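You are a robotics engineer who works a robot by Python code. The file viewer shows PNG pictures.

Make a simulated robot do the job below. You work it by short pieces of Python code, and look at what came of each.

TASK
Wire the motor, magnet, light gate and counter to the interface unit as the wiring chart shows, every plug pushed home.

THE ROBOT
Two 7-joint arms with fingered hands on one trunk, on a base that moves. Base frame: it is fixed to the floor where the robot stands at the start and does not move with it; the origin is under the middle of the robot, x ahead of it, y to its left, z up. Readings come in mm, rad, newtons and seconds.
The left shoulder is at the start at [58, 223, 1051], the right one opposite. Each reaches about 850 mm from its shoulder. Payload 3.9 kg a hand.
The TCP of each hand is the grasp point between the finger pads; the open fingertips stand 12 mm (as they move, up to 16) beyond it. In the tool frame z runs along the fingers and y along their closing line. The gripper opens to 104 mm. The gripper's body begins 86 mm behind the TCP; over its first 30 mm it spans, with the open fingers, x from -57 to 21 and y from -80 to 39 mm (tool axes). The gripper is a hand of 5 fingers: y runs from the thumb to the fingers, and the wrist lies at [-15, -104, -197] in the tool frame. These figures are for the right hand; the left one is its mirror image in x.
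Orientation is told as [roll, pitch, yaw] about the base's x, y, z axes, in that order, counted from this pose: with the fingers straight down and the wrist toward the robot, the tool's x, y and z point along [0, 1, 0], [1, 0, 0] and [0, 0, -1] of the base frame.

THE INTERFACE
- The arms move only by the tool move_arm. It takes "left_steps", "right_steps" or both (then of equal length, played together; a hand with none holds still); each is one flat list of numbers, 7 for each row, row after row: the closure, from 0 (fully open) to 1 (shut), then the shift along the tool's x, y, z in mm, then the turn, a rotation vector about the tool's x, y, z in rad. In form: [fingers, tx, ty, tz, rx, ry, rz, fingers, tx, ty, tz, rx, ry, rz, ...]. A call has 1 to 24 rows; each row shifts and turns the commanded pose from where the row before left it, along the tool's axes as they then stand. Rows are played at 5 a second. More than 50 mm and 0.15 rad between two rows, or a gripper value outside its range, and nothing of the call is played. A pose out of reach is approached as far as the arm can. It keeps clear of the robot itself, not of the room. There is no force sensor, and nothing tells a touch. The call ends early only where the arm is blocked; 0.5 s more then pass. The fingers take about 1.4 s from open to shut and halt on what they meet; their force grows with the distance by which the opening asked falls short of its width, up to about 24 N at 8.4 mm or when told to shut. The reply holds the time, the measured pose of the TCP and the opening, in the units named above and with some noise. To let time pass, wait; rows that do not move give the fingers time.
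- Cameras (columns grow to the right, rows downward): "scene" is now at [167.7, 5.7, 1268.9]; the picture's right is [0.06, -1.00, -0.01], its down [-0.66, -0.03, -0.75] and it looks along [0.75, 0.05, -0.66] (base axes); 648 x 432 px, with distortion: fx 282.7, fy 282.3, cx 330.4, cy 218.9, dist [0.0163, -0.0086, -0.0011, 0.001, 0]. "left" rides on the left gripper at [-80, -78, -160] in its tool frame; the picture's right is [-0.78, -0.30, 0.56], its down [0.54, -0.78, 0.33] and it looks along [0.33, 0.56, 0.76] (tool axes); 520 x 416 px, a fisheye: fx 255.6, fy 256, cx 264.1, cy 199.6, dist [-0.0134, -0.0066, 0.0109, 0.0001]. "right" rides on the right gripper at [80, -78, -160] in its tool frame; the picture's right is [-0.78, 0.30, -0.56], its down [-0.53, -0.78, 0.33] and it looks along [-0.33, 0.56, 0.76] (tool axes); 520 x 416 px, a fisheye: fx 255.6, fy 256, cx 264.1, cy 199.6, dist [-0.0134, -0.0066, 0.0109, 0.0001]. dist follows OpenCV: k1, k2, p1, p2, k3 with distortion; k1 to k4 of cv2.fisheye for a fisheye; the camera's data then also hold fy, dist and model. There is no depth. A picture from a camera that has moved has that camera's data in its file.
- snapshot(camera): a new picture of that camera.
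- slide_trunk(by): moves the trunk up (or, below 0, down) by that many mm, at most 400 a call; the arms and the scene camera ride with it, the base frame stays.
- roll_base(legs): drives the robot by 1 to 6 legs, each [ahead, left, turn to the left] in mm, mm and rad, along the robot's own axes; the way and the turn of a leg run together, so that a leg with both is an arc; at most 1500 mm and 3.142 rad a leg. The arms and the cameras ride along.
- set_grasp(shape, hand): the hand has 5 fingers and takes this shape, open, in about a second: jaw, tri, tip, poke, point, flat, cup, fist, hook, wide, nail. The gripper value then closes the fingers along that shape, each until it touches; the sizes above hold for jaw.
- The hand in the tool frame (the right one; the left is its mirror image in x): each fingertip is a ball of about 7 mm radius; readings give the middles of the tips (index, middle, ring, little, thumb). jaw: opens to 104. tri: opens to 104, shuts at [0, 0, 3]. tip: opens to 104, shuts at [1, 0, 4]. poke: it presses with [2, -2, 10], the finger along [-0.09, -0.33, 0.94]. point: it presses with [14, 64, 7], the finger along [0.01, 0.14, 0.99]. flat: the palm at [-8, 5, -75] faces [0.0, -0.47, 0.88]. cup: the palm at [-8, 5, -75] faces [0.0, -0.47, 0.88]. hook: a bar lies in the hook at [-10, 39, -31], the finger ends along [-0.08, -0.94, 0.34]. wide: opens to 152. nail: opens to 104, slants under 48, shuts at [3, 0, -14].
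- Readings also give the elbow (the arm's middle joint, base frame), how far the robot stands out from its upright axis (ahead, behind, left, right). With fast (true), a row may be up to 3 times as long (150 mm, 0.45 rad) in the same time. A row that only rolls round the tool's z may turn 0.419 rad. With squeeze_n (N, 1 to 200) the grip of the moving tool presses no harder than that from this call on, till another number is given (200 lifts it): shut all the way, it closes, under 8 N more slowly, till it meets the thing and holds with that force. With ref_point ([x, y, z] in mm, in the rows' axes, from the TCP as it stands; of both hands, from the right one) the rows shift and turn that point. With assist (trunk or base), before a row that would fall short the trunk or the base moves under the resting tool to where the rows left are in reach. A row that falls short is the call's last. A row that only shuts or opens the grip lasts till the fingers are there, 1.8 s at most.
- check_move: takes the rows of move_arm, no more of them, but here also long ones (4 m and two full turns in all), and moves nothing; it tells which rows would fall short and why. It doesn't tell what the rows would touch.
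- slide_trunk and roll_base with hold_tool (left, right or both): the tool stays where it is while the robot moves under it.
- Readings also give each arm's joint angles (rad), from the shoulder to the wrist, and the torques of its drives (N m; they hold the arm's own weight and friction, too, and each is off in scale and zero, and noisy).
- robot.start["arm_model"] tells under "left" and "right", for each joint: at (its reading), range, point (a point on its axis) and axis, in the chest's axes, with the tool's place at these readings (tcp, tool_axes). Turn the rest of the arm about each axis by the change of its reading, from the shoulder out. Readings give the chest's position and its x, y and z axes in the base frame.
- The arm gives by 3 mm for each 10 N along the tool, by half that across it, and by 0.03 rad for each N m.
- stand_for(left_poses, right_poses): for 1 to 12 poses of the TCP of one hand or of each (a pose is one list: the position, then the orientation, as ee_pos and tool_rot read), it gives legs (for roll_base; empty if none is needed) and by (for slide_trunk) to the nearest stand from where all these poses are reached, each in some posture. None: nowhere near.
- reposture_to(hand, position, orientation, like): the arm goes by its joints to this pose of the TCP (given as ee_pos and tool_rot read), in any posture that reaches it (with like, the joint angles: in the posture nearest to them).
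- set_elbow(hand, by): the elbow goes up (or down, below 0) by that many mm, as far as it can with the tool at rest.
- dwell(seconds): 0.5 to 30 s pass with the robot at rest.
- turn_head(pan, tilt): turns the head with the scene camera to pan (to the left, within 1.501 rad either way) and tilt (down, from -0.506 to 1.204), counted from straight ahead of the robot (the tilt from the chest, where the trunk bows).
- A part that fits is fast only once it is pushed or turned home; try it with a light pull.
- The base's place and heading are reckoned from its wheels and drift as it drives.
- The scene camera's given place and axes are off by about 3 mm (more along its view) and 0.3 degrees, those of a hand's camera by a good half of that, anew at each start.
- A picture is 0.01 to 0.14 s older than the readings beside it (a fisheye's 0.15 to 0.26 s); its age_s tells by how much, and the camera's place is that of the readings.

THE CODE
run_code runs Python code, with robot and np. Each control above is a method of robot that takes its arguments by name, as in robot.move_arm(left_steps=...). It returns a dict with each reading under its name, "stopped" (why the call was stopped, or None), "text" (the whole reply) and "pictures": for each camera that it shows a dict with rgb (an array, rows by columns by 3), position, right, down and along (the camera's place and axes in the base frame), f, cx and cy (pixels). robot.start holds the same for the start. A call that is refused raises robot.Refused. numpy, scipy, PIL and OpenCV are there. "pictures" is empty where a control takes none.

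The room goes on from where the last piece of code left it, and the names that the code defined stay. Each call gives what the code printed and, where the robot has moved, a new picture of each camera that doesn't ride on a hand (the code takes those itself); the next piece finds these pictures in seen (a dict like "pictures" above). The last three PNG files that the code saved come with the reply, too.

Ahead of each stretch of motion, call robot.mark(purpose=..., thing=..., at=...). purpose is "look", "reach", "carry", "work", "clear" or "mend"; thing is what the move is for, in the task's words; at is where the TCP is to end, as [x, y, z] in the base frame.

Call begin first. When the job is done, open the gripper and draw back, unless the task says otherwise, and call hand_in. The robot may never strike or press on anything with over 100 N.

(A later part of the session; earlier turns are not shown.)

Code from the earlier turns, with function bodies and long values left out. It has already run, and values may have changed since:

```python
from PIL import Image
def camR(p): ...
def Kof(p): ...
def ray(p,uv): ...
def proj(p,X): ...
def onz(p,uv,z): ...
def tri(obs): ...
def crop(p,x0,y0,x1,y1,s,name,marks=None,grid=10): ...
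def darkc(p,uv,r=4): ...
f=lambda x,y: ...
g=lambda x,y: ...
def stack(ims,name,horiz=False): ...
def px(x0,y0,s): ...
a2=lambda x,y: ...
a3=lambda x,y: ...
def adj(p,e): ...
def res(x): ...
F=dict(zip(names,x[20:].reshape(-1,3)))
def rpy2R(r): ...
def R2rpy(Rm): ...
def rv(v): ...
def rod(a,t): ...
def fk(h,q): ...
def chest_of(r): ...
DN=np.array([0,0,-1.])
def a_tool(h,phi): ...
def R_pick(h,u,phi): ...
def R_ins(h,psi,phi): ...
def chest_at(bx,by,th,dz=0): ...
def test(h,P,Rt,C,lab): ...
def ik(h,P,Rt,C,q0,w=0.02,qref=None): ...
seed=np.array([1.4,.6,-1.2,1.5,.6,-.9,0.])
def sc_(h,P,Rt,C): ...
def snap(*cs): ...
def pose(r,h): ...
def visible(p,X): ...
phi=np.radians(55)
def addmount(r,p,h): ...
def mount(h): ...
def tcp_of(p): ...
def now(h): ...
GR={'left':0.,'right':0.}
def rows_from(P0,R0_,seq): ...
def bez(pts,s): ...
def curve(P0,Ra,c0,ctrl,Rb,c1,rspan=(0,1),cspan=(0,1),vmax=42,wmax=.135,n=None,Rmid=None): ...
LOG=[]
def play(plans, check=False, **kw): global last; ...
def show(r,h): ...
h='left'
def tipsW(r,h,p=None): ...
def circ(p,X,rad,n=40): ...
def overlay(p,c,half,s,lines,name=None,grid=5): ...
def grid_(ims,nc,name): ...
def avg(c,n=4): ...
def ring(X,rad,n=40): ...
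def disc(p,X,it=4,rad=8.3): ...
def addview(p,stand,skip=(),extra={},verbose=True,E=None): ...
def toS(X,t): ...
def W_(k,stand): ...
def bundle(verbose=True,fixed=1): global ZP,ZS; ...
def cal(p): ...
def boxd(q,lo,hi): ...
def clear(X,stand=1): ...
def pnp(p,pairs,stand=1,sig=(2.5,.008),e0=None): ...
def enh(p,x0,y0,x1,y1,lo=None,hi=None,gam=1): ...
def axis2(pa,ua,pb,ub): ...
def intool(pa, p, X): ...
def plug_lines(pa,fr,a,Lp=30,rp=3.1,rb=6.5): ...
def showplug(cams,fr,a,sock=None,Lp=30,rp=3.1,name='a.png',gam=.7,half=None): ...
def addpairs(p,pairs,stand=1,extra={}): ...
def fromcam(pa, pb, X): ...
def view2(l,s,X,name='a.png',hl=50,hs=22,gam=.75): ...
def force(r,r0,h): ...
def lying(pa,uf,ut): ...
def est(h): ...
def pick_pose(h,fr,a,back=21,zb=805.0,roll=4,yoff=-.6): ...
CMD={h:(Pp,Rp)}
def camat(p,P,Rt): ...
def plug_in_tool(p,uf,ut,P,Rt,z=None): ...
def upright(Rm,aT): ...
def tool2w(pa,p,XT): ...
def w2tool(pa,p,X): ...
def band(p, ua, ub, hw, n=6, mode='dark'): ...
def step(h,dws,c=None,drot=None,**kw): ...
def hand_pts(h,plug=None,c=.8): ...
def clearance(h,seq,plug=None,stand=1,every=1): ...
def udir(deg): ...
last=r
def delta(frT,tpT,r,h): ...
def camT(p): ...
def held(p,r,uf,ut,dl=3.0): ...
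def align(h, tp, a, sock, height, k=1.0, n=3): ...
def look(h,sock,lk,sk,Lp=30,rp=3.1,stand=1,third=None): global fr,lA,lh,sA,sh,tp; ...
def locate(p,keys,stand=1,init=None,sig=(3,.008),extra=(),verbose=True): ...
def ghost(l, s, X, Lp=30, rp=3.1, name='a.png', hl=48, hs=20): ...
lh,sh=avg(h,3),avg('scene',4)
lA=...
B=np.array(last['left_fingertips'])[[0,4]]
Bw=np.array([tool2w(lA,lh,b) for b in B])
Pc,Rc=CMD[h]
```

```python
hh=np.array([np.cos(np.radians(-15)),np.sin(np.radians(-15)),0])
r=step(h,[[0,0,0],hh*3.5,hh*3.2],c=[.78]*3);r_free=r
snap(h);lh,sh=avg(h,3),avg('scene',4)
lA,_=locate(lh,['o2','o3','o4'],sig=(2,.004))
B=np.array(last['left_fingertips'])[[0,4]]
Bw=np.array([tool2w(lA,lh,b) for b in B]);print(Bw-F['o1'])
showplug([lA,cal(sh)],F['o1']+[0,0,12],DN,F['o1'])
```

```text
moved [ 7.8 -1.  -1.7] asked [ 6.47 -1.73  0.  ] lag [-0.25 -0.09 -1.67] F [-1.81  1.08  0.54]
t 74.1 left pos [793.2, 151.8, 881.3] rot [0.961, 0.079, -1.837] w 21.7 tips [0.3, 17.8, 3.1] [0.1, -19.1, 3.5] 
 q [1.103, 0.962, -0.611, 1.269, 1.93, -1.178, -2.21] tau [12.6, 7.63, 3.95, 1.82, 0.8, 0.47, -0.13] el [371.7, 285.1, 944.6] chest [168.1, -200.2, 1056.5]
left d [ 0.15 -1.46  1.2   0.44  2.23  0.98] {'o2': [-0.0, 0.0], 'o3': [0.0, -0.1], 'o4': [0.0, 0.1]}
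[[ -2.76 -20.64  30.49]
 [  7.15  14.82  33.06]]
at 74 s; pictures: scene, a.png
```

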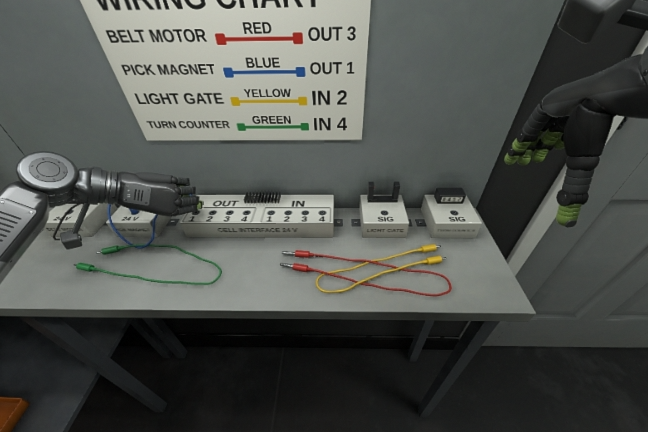

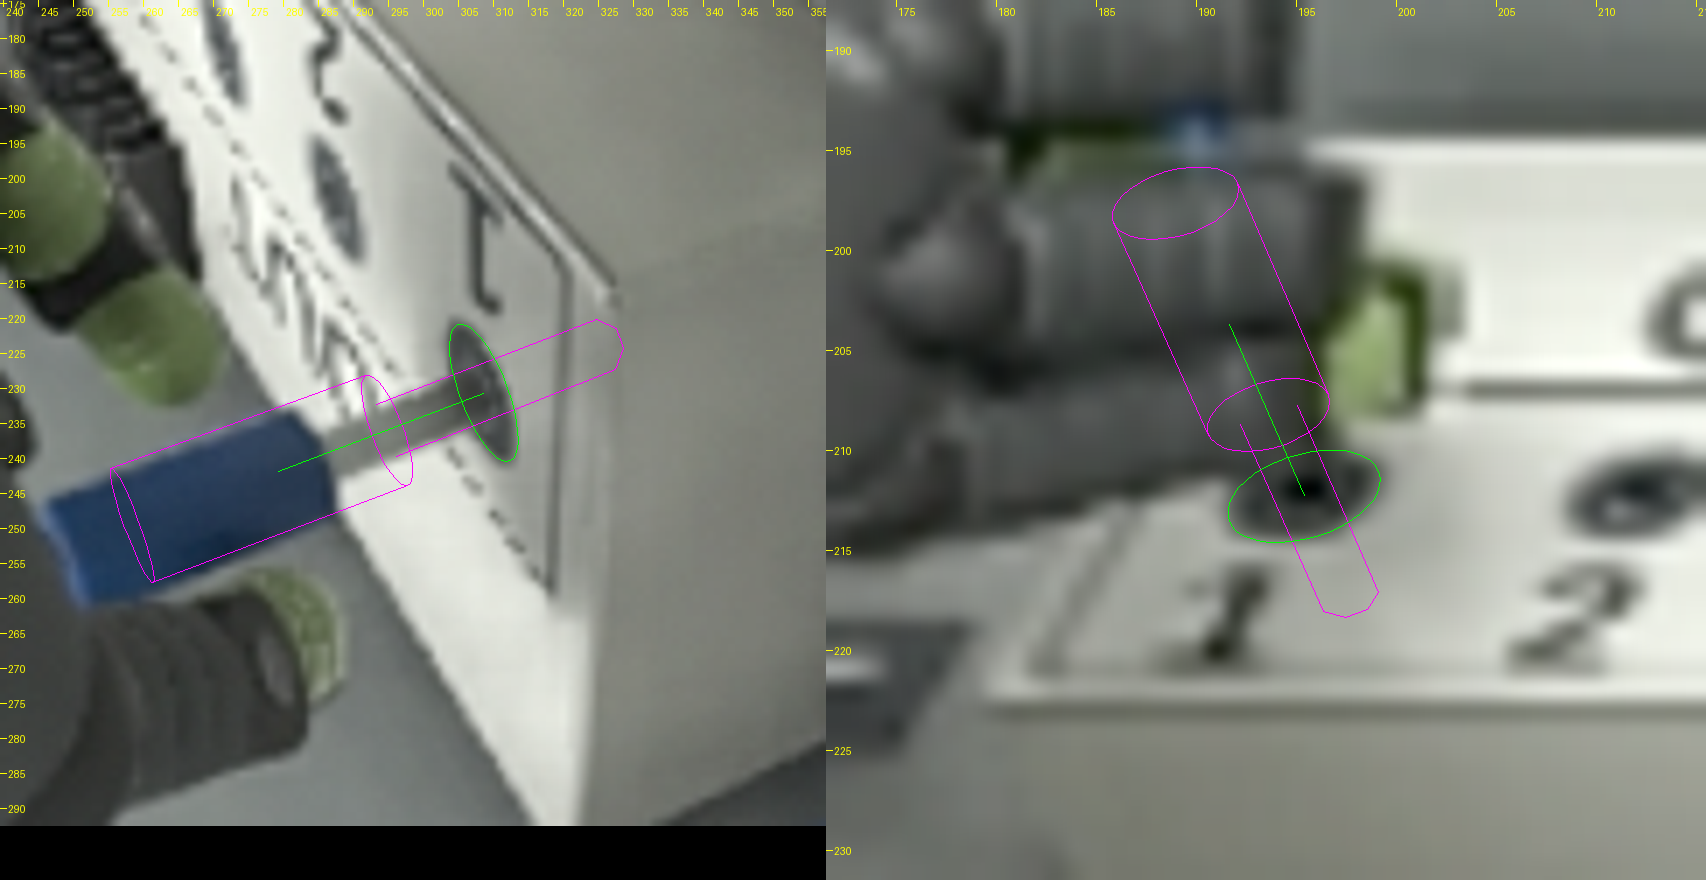

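```python
q=camT(lh);print(proj(q,B.mean(0)),proj(q,B.mean(0)+[0,1,0]),proj(q,B.mean(0)+[.57,0,.82]))
r=step(h,[[-.3,.6,5],[-.3,.6,5]]);r_free=r
r=robot.move_arm(left_steps=[1,0,0,0,0,0,0],squeeze_n=200);last=r;LOG.append(r);GR[h]=1;show(r,h);print(force(r,r_free,h)[0])
snap(h);lh,sh=avg(h,3),avg('scene',2)
lA,_=locate(lh,['o2','o3','o4'],sig=(2,.004))
B=np.array(last['left_fingertips'])[[0,4]]
Bw=np.array([tool2w(lA,lh,b) for b in B]);print(Bw-F['o1'])
showplug([lA,cal(sh)],F['o1']+[0,0,21],DN,F['o1'])
```

```text
[[269.83 244.1 ]] [[269.43 242.98]] [[269.81 244.65]]
moved [-0.3 -0.2 10.1] asked [-0.6  1.2 10. ] lag [ 0.05 -1.49 -1.57] F [ 2.01 -1.06 -0.86]
t 75.0 left pos [792.9, 151.6, 891.4] rot [0.961, 0.079, -1.838] w 21.7 tips [0.3, 17.8, 3.1] [0.1, -19.1, 3.5] 
 q [1.124, 0.963, -0.607, 1.269, 1.927, -1.196, -2.192] tau [12.47, 6.7, 3.62, 1.82, 0.78, 0.67, -0.18] el [376.8, 282.9, 950.8] chest [168.1, -200.3, 1056.5]
t 76.4 left pos [793.1, 151.4, 891.5] rot [0.961, 0.077, -1.839] w 9.5 tips [-1.3, 10.5, 3.1] [-0.3, -10.0, 2.4] 
 q [1.122, 0.963, -0.607, 1.269, 1.927, -1.196, -2.194] tau [11.97, 7.05, 3.59, 1.96, 0.74, 0.52, -0.12] el [376.8, 282.9, 950.8] chest [168.2, -200.3, 1056.5]
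[-0.87  0.27 -0.19]
left d [-0.43 -0.14 -1.15  2.07 -0.42  0.66] {'o2': [-0.0, 0.1], 'o3': [0.0, -0.1], 'o4': [-0.0, -0.0]}
[[ -2.03 -11.29  40.57]
 [  3.37   8.32  43.4 ]]
at 76 s; pictures: scene, a.png
```

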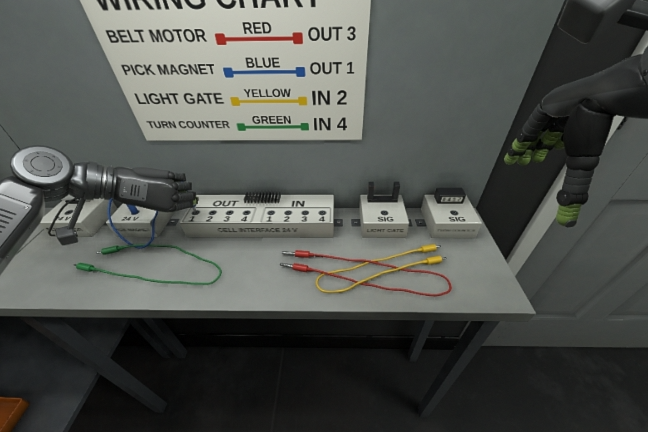

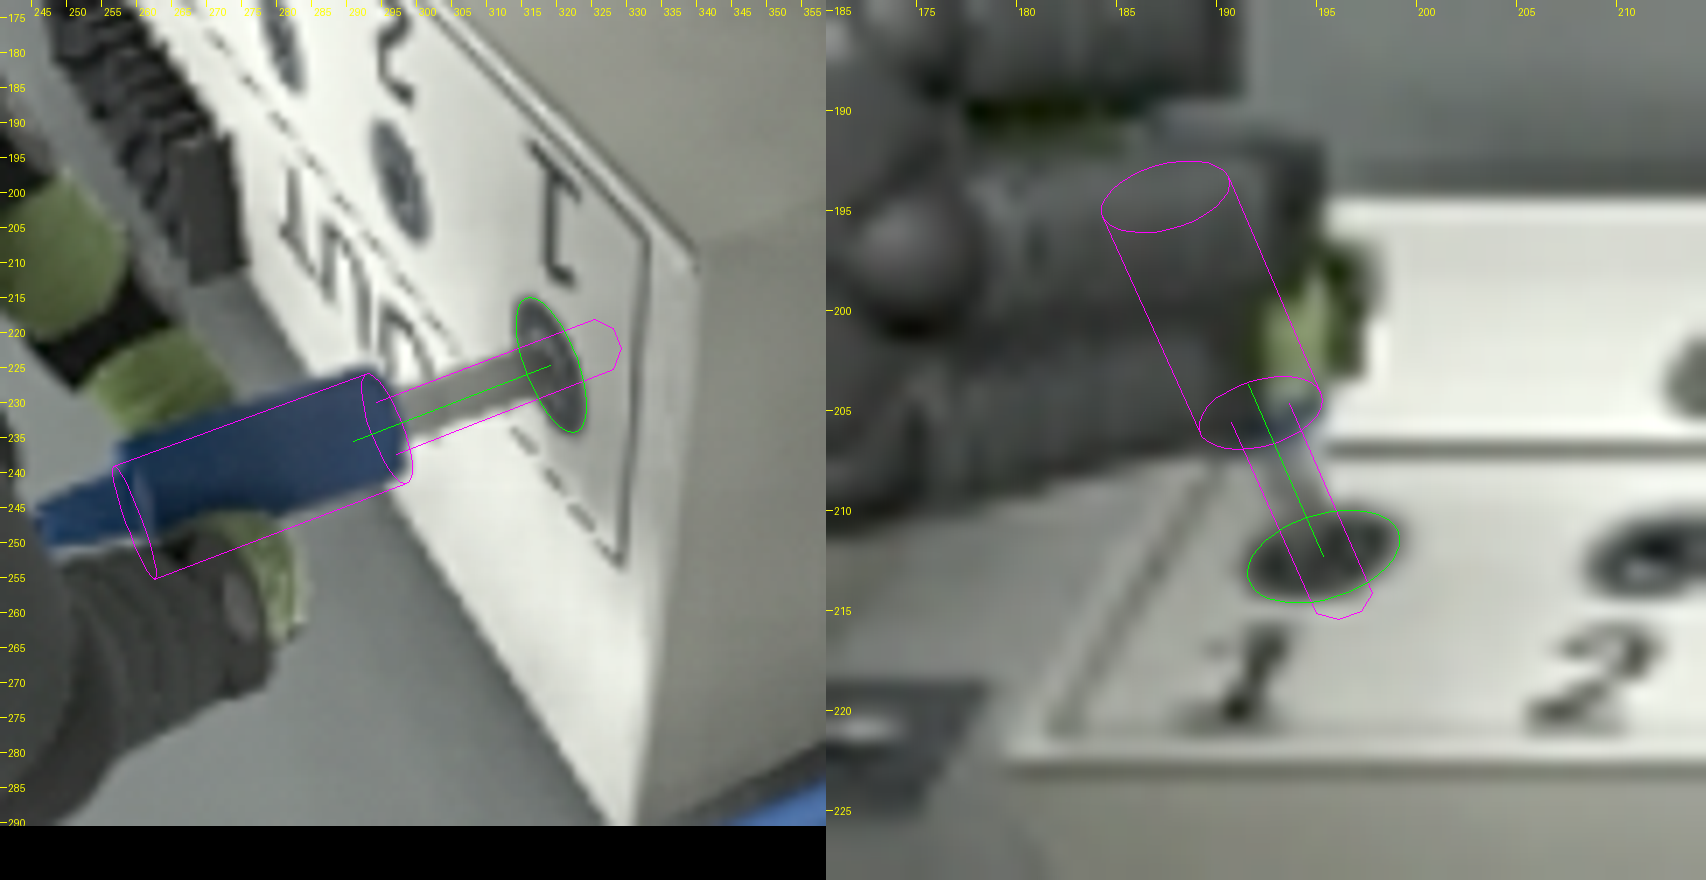

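```python
r=step(h,[[.8,1.2,-3],[.2,.2,-4],[.2,0,-4],[.3,0,-4],[.3,-.1,-3.5],[.3,-.1,-3]])
snap(h);lh,sh=avg(h,3),avg('scene',2)
ghost(lh,sh,F['o1'])
```

```text
moved [  2.    1.6 -15. ] asked [  2.1   1.2 -21.5] lag [ 0.15 -1.29  5.03] F [-3.63  2.23 -8.05]
t 78.1 left pos [795.1, 153.0, 876.5] rot [0.971, 0.075, -1.837] w 10.1 tips [-1.3, 10.5, 3.1] [0.6, -9.8, 2.3] 
 q [1.087, 0.951, -0.597, 1.25, 1.934, -1.176, -2.236] tau [7.06, 7.29, 0.82, 0.7, -0.55, -0.78, 0.05] el [375.9, 283.0, 942.8] chest [169.0, -201.7, 1055.0]
at 78 s; pictures: scene, a.png
```

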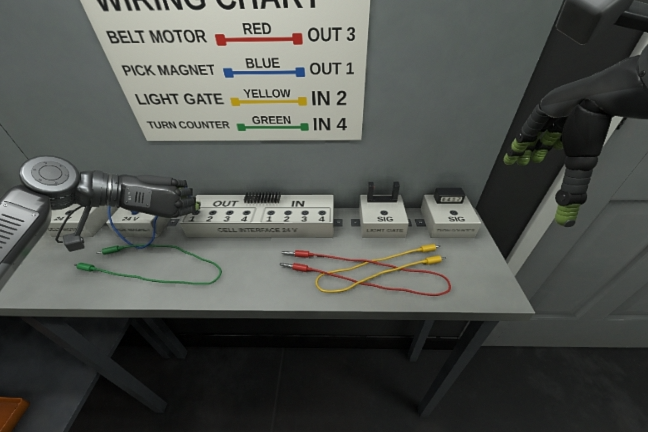

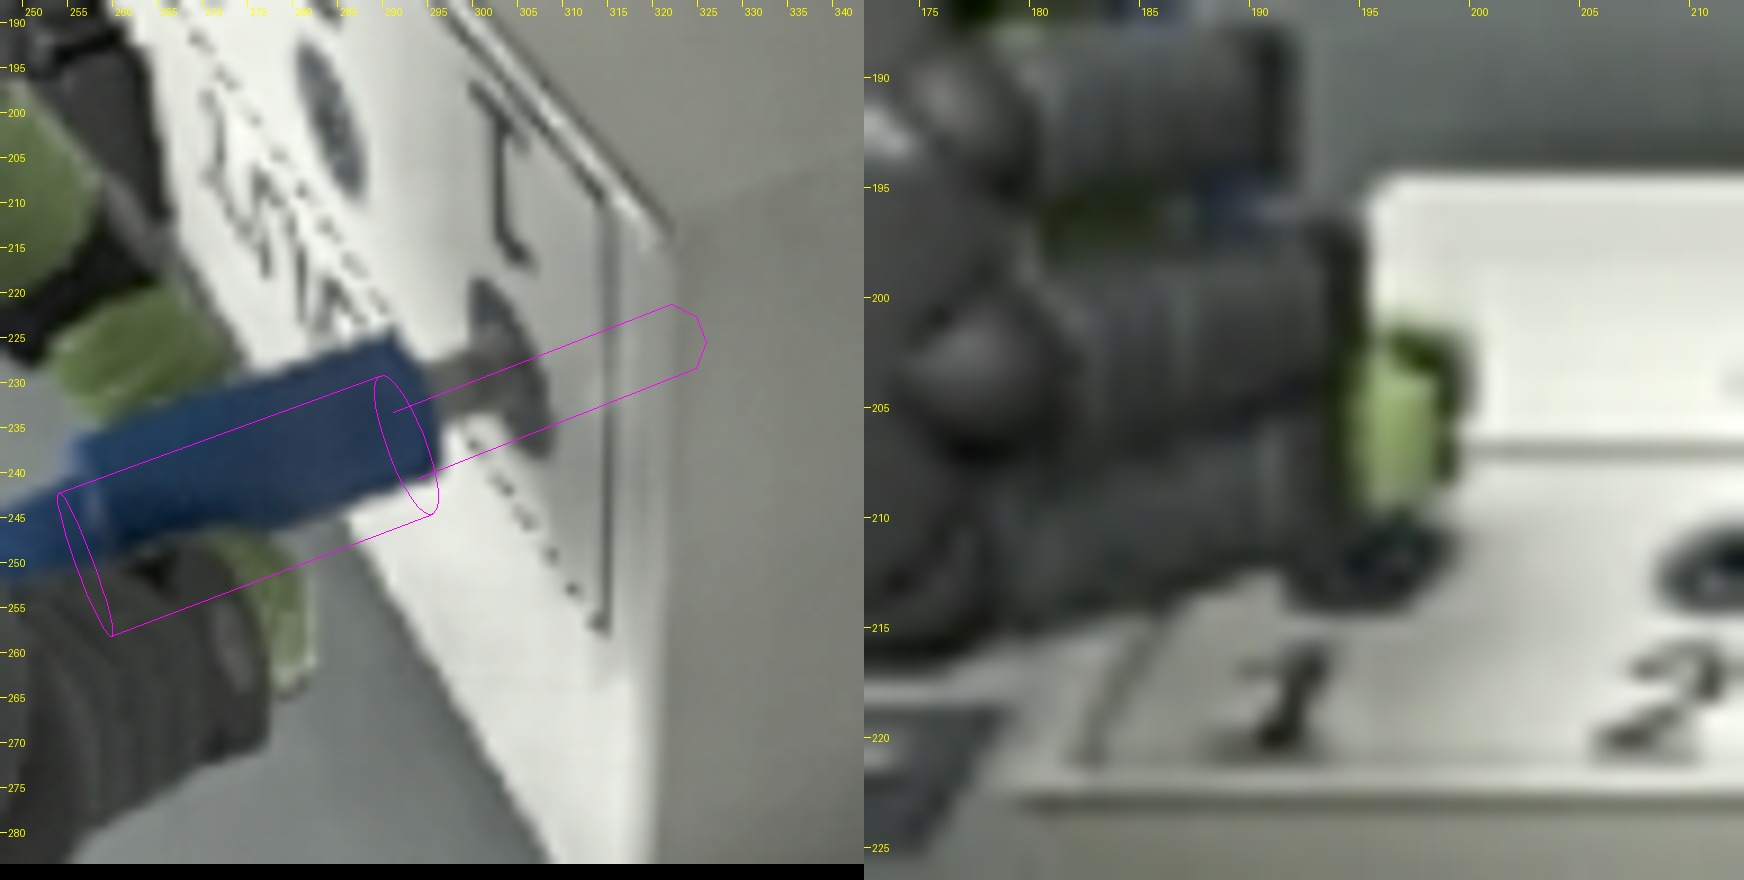

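```python
r=step(h,[[.4,-.2,-3],[.3,-.2,-3],[.2,-.1,-3],[.1,0,-2.5]])
snap(h);lh,sh=avg(h,3),avg('scene',2)
ghost(lh,sh,F['o1'])
```

```text
moved [-1.2 -0.6 -7.1] asked [  1.   -0.5 -11.5] lag [-2.05 -1.39  9.43] F [ -5.78   2.37 -12.16]
t 79.1 left pos [793.9, 152.4, 869.4] rot [0.975, 0.073, -1.835] w 10.1 tips [-1.3, 10.5, 3.1] [0.6, -9.8, 2.3] 
 q [1.07, 0.946, -0.592, 1.243, 1.934, -1.166, -2.253] tau [4.5, 6.04, -0.44, -0.33, -1.04, -1.65, 0.14] el [372.5, 281.0, 938.6] chest [166.2, -200.2, 1056.7]
at 79 s; pictures: scene, a.png
```

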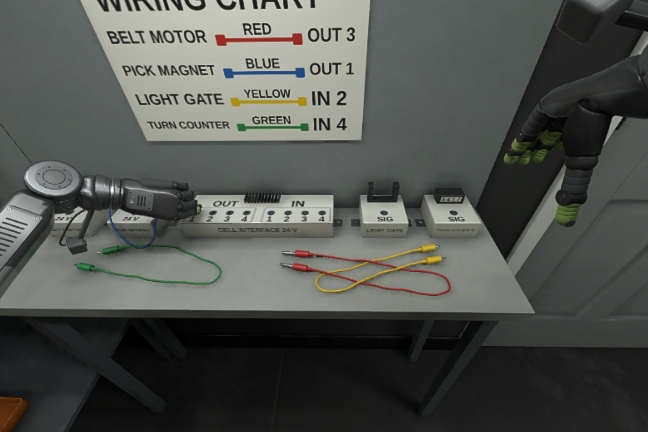

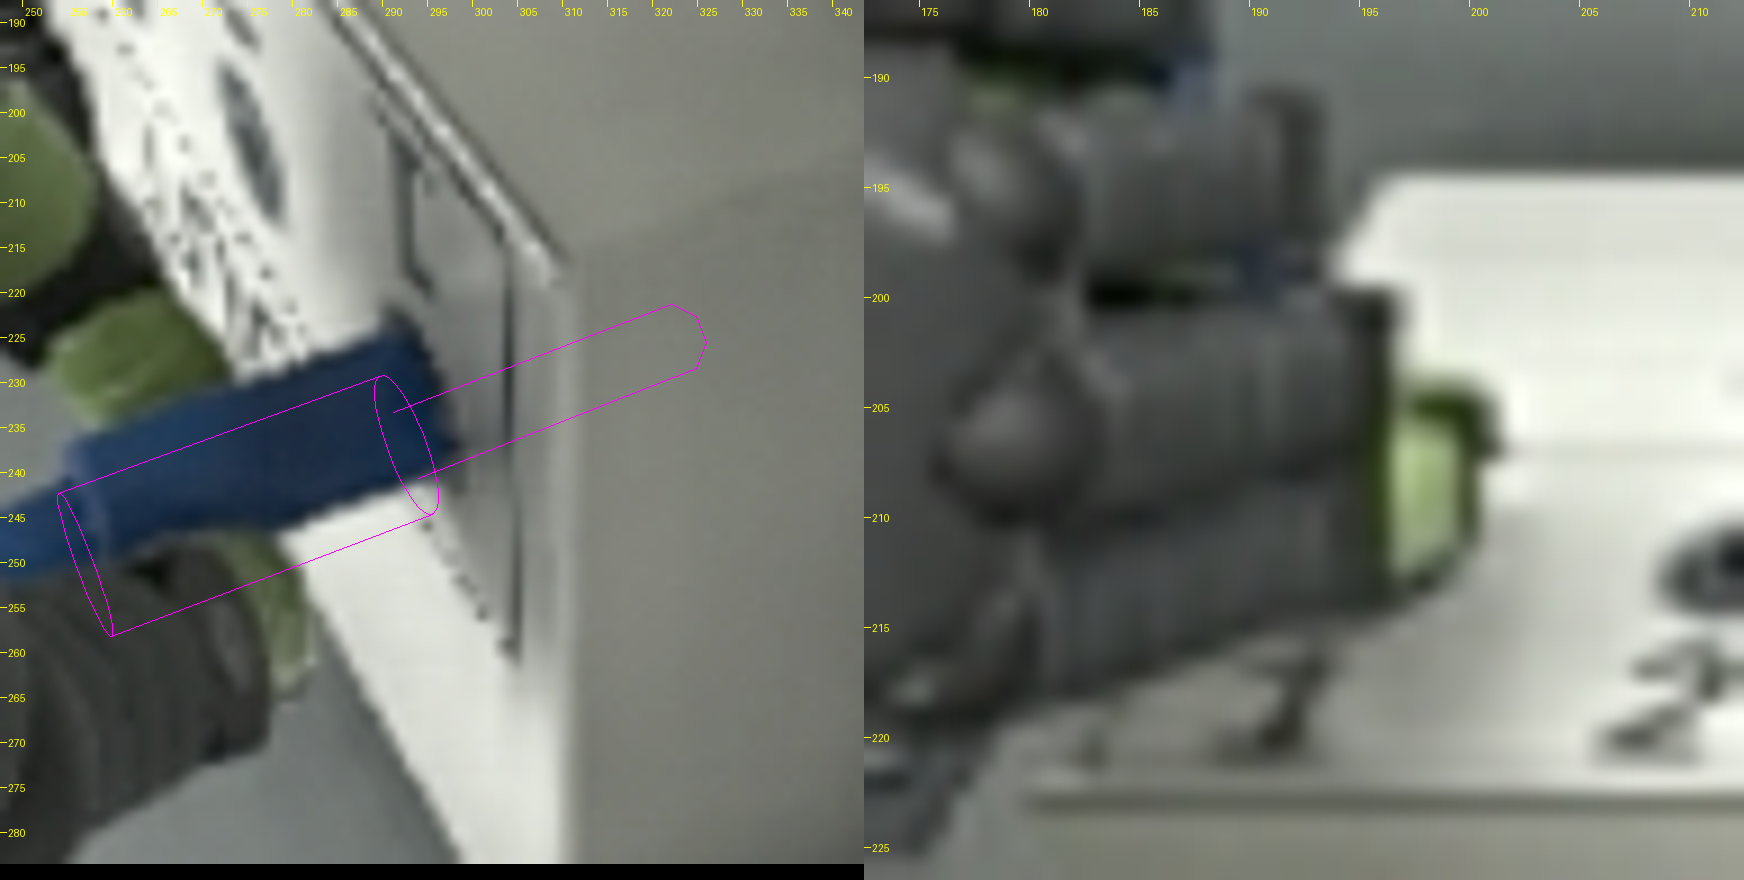

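```python
robot.mark(purpose="work",thing="light pull on the blue plug in OUT 1",at=(CMD[h][0]+[-2,.5,14]).round().tolist())
r=step(h,[[-1,.3,5],[-1,.2,5],[0,0,2.5],[0,0,2.5]],squeeze_n=5)
snap(h);lh,sh=avg(h,3),avg('scene',2)
ghost(lh,sh,F['o1'])
```

```text
moved [-0.6  0.3  4.4] asked [-2.   0.5 15. ] lag [-0.65 -1.59 -1.17] F [-3.5   0.26  3.  ]
t 80.4 left pos [793.3, 152.7, 873.8] rot [0.961, 0.077, -1.837] w 10.7 tips [-0.8, 12.1, 4.4] [-1.3, -11.8, 3.0] 
 q [1.08, 0.953, -0.593, 1.26, 1.922, -1.18, -2.225] tau [13.03, 8.1, 4.4, 2.7, 1.26, 0.41, -0.15] el [371.8, 284.7, 939.9] chest [169.9, -199.6, 1056.2]
at 80 s; pictures: scene, a.png
```

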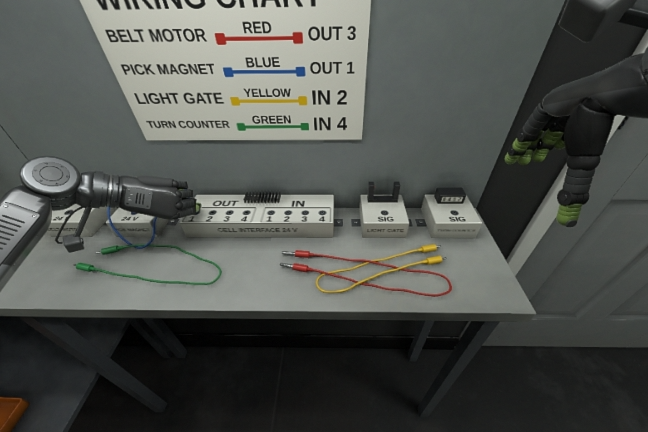

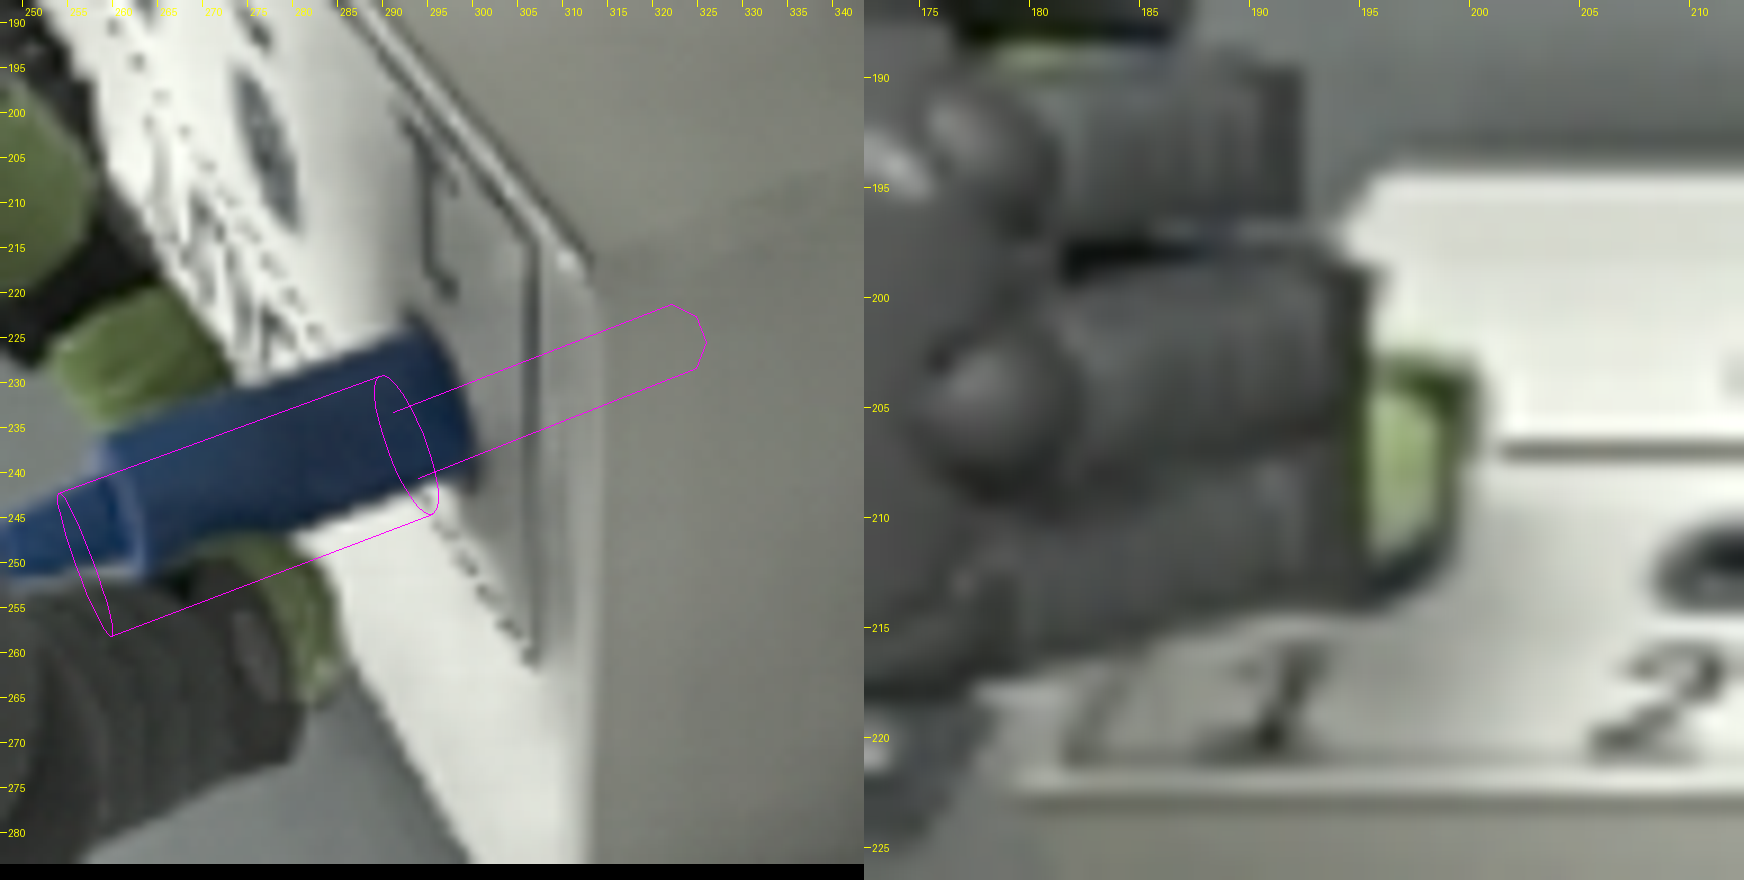

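```python
P0,Ra=CMD[h]
Pw=P0+Ra@np.array([0,-3,-85.])
robot.mark(purpose="clear",thing="blue plug in OUT 1",at=Pw.round().tolist())
seq=[(P0+[0,0,-2],Ra,.7),(P0+[0,0,-2],Ra,.7)]+curve(P0+[0,0,-2],Ra,.7,[Pw],Ra,.7,vmax=30,n=4)
r=play({h:(P0,Ra,seq)});CMD[h]=seq[-1][:2];show(r,h)
snap(h);l27,s27=avg('left',2),avg('scene',3)
Image.fromarray(l27['rgb']).resize((1040,832),Image.BICUBIC).save('a.png')
crop(s27,40,150,290,310,6,'b.png')
def margin(h,P,Rt,C):
    q,e,er,mg,el,wr=ik(h,np.array(P,float),Rt,C,seed)
    return min(mg,q[3]-.25) if e<2 and er<.01 else -e/100
for bx in [170,220,260]:
  for by,th in [(100,.3),(150,.15),(150,.3),(170,0),(170,.15),(60,.45)]:
    C=chest_at(bx,by,th);hr='right'
    v=[margin(hr,[718,-107,810],R_pick(hr,[.05,1,0],phi),C),margin(hr,[680,-107,810],R_pick(hr,[.16,1,0],phi),C),margin(hr,[658,335,810],R_pick(hr,[.15,1,0],phi),C)]
    v+=[margin(hr,F[s]+[0,0,30],R_ins(hr,np.radians(ps),phi),C) for s,ps in [('o3',15),('motor',0),('motor',20),('motor',40),('counter',0),('counter',-20),('i4',0)]]
    print(bx,by,th,np.array(v))
```

```text
t 82.9 left pos [723.8, 172.1, 923.5] rot [0.961, 0.076, -1.838] w 31.2 tips [0.7, 22.5, 4.2] [0.2, -22.9, 3.0] 
 q [0.972, 1.19, -0.51, 1.522, 2.059, -1.161, -2.126] tau [10.03, 9.84, 4.33, 1.0, 0.79, 0.62, -0.12] el [311.9, 321.8, 973.9] chest [168.5, -200.2, 1056.4]
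170 100 0.3 [0.45 0.26 0.47 0.59 0.33 0.45 0.45 0.56 0.9  0.61]
170 150 0.15 [0.61 0.42 0.54 0.71 0.28 0.39 0.37 0.05 0.77 0.78]
170 150 0.3 [0.53 0.35 0.46 0.59 0.49 0.6  0.6  0.19 0.82 0.65]
170 170 0 [ 0.75  0.54  0.52  0.85  0.14  0.24  0.19 -0.18  0.52  0.94]
170 170 0.15 [ 0.65  0.45  0.54  0.71  0.35  0.45  0.43 -0.1   0.65  0.82]
170 60 0.45 [0.33 0.15 0.4  0.49 0.41 0.54 0.56 0.58 0.83 0.48]
220 100 0.3 [0.28 0.11 0.34 0.39 0.34 0.47 0.52 0.56 0.84 0.43]
220 150 0.15 [0.44 0.26 0.41 0.5  0.3  0.43 0.46 0.49 0.85 0.6 ]
220 150 0.3 [0.38 0.2  0.32 0.39 0.49 0.62 0.66 0.46 0.77 0.52]
220 170 0 [0.56 0.37 0.5  0.63 0.18 0.3  0.3  0.14 0.8  0.73]
220 170 0.15 [0.48 0.3  0.41 0.51 0.36 0.49 0.51 0.33 0.81 0.64]
220 60 0.45 [0.17 0.01 0.27 0.3  0.41 0.55 0.61 0.54 0.76 0.31]
260 100 0.3 [0.16 0.01 0.23 0.25 0.33 0.47 0.55 0.53 0.78 0.3 ]
260 150 0.15 [0.31 0.15 0.3  0.35 0.3  0.44 0.5  0.05 0.82 0.46]
260 150 0.3 [0.26 0.1  0.24 0.25 0.48 0.61 0.68 0.45 0.72 0.39]
260 170 0 [0.43 0.25 0.39 0.47 0.19 0.32 0.36 0.47 0.83 0.59]
260 170 0.15 [0.35 0.19 0.29 0.36 0.36 0.5  0.55 0.45 0.79 0.5 ]
260 60 0.45 [ 0.05 -0.23  0.22  0.16  0.39  0.55  0.63  0.5   0.71  0.18]
at 83 s; pictures: scene, a.png, b.png
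```

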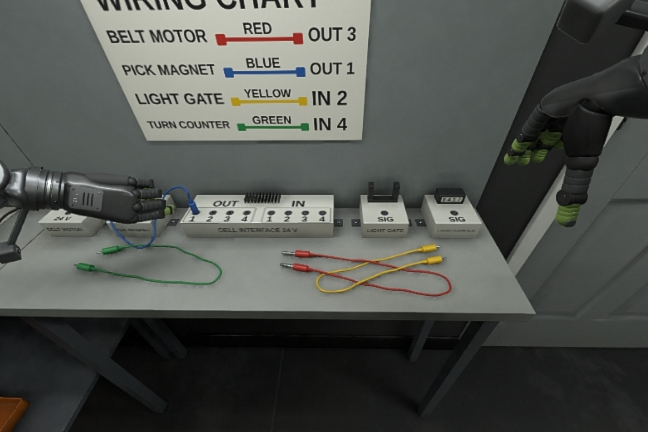

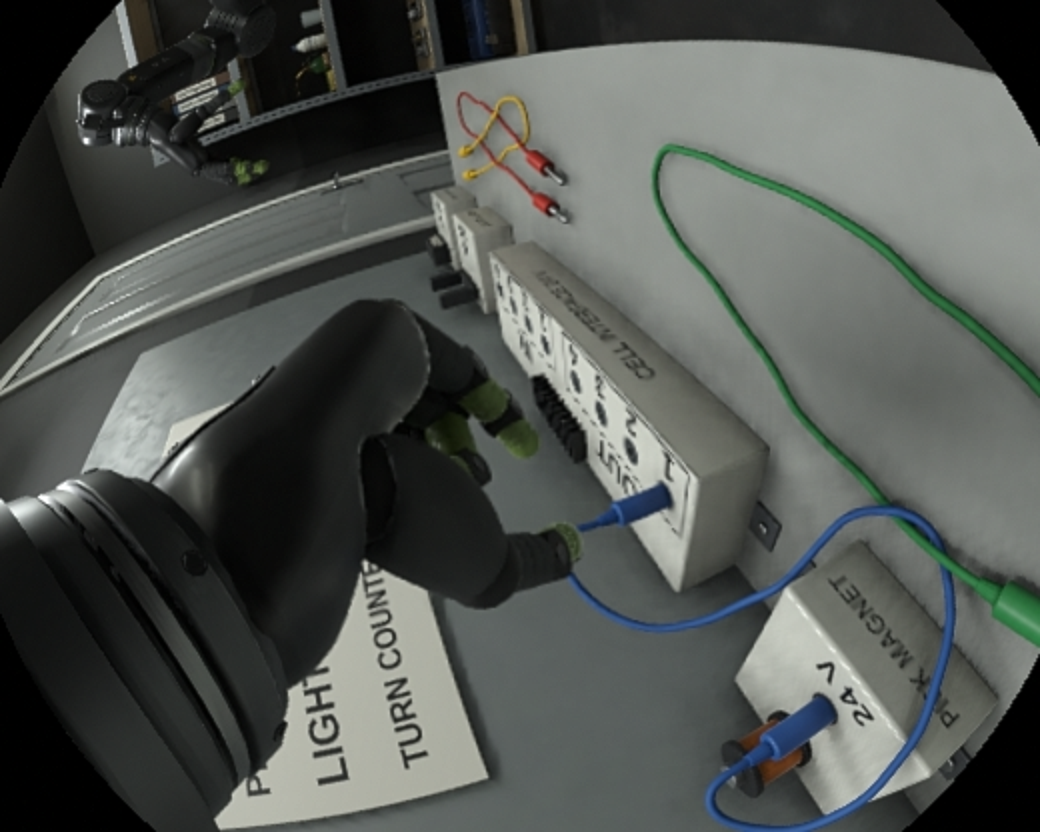

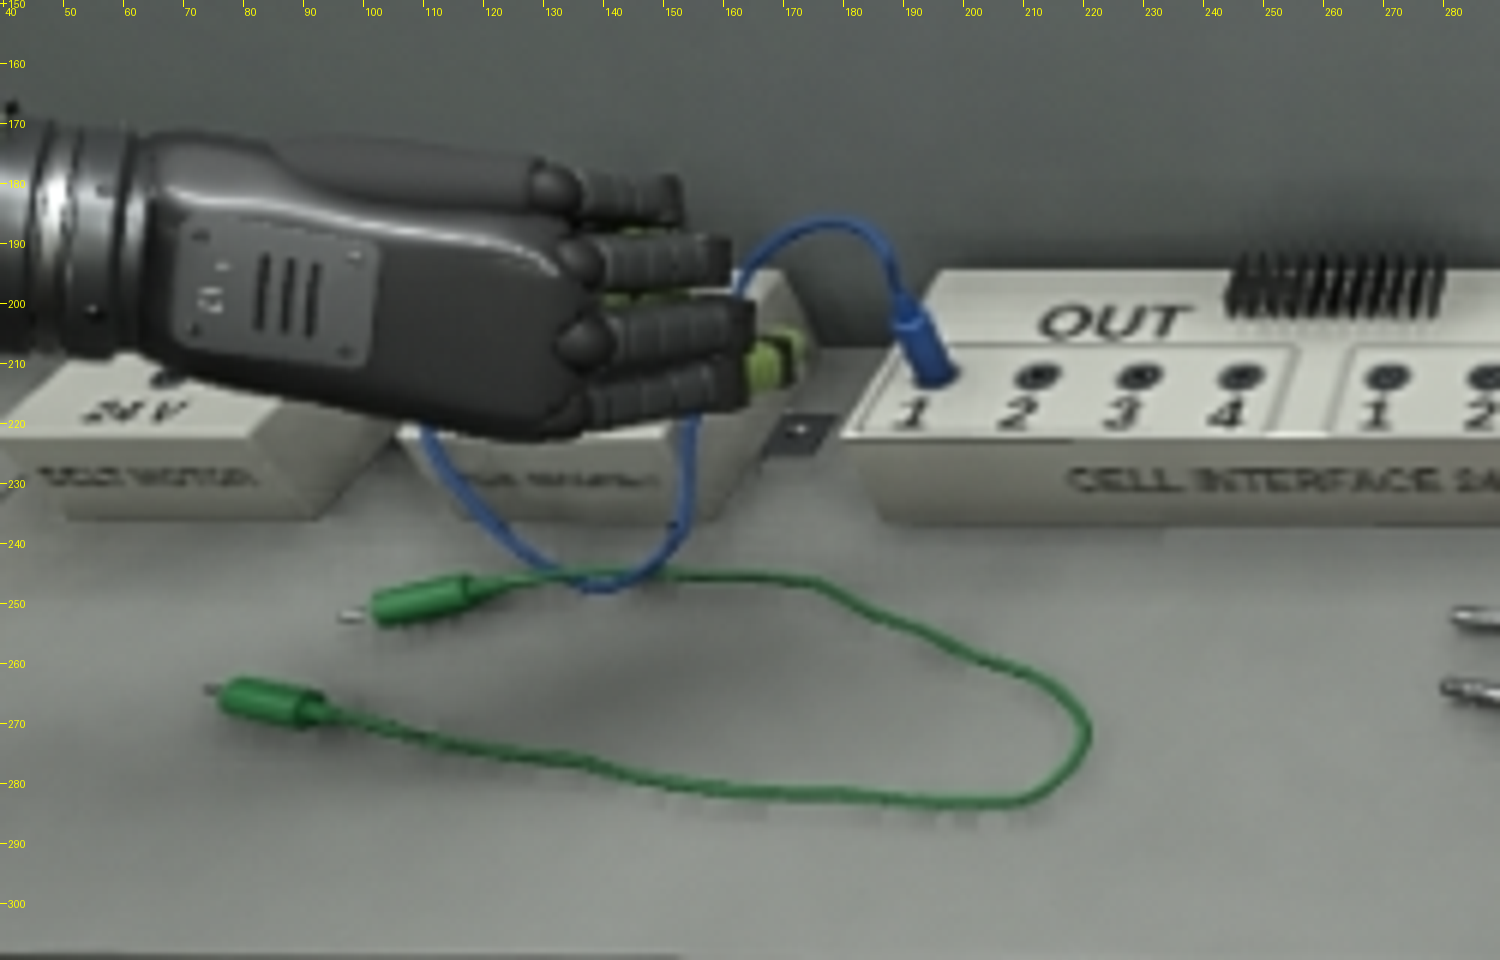

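```python
P0,Ra=CMD[h]
Pk=np.array([772.,66,1012]);Rk=R_ins(h,np.radians(-14),phi)
robot.mark(purpose="clear",thing="left hand up, clear of the blue lead",at=Pk.tolist())
seq=curve(P0,Ra,.7,[P0+[-10,-30,70],Pk],Rk,.7,vmax=40)
print(play({h:(P0,Ra,seq)},check=True))
r=play({h:(P0,Ra,seq)});CMD[h]=seq[-1][:2];show(r,h)
rb0=r
robot.mark(purpose="reach",thing="red lead, first plug",at=[717,-105,812])
r=robot.roll_base(legs=[[80,332,0.245]]);last=r;print(r['text'])
snap('left','right');sB,lB,rB=avg('scene',3),avg('left',2),avg('right',2)
Image.fromarray(sB['rgb']).resize((1620,1080),Image.BICUBIC).save('a.png')
Image.fromarray(lB['rgb']).resize((1040,832),Image.BICUBIC).save('b.png')
Image.fromarray(rB['rgb']).resize((1040,832),Image.BICUBIC).save('c.png')
```

```text
every row is in reach
left fingertips at the last pose, as now bent (base frame): [[769.0, 43.0, 1009.0], [739.0, 77.0, 1045.0], [743.0, 79.0, 1063.0], [744.0, 80.0, 1076.0], [779.0, 87.0, 1009.0]]
t 85.2 left pos [770.6, 64.0, 1010.3] rot [0.959, 0.004, -1.818] w 31.2 tips [0.7, 22.5, 4.2] [0.2, -22.9, 3.0] 
 q [1.312, 0.935, -0.627, 1.525, 1.831, -1.192, -1.731] tau [12.25, 3.81, 3.75, 1.33, 0.53, 1.11, -0.1] el [396.7, 279.2, 986.2] chest [168.9, -200.7, 1057.5]
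time: 87.9
left_ee_pos: [722.6, 550.5, 1009.1]
left_tool_rot: [0.959, 0.005, -1.563]
left_grip_width: 31.2
left_shape: tip
left_fingertips: [[0.7, 22.5, 4.2], [7.4, -4.1, -47.3], [24.7, -6.6, -55.3], [36.1, -7.4, -61.9], [0.2, -22.9, 3.0]]
left_joint angles: [1.312, 0.934, -0.627, 1.522, 1.831, -1.194, -1.733]
left_joint torques: [12.24, 4.69, 3.87, 1.45, 0.55, 1.09, -0.1]
left_elbow: [308.7, 660.3, 982.2]
right_ee_pos: [682.9, 49.6, 1074.0]
right_tool_rot: [0.002, 0.003, 0.259]
right_grip_width: 103.4
right_shape: jaw
right_fingertips: [[6.8, 58.3, 3.2], [-10.6, 59.4, 4.9], [-28.6, 58.3, 0.6], [-42.8, 57.6, -18.8], [0.0, -58.9, 1.8]]
right_joint angles: [1.866, 0.848, -0.92, 2.023, -1.778, 1.93, -2.115]
right_joint torques: [13.24, -1.08, 4.76, -1.89, -0.59, -0.54, 0.13]
right_elbow: [575.0, -235.0, 1091.6]
trunk travel left (down, up): [-176.0, 216.0]
robot x, y, heading: [185.8, 133.5, 0.256]
stands out: [645.0, 423.0, 556.0, 534.0]
chest position: [206.3, 139.7, 1057.2]
chest axes: [[0.9534, 0.2512, -0.1673], [-0.255, 0.9669, -0.001], [0.1615, 0.0437, 0.9859]]
head pan, tilt: [0.065, 0.553]
at 88 s; pictures: scene, a.png, b.png, c.png
```

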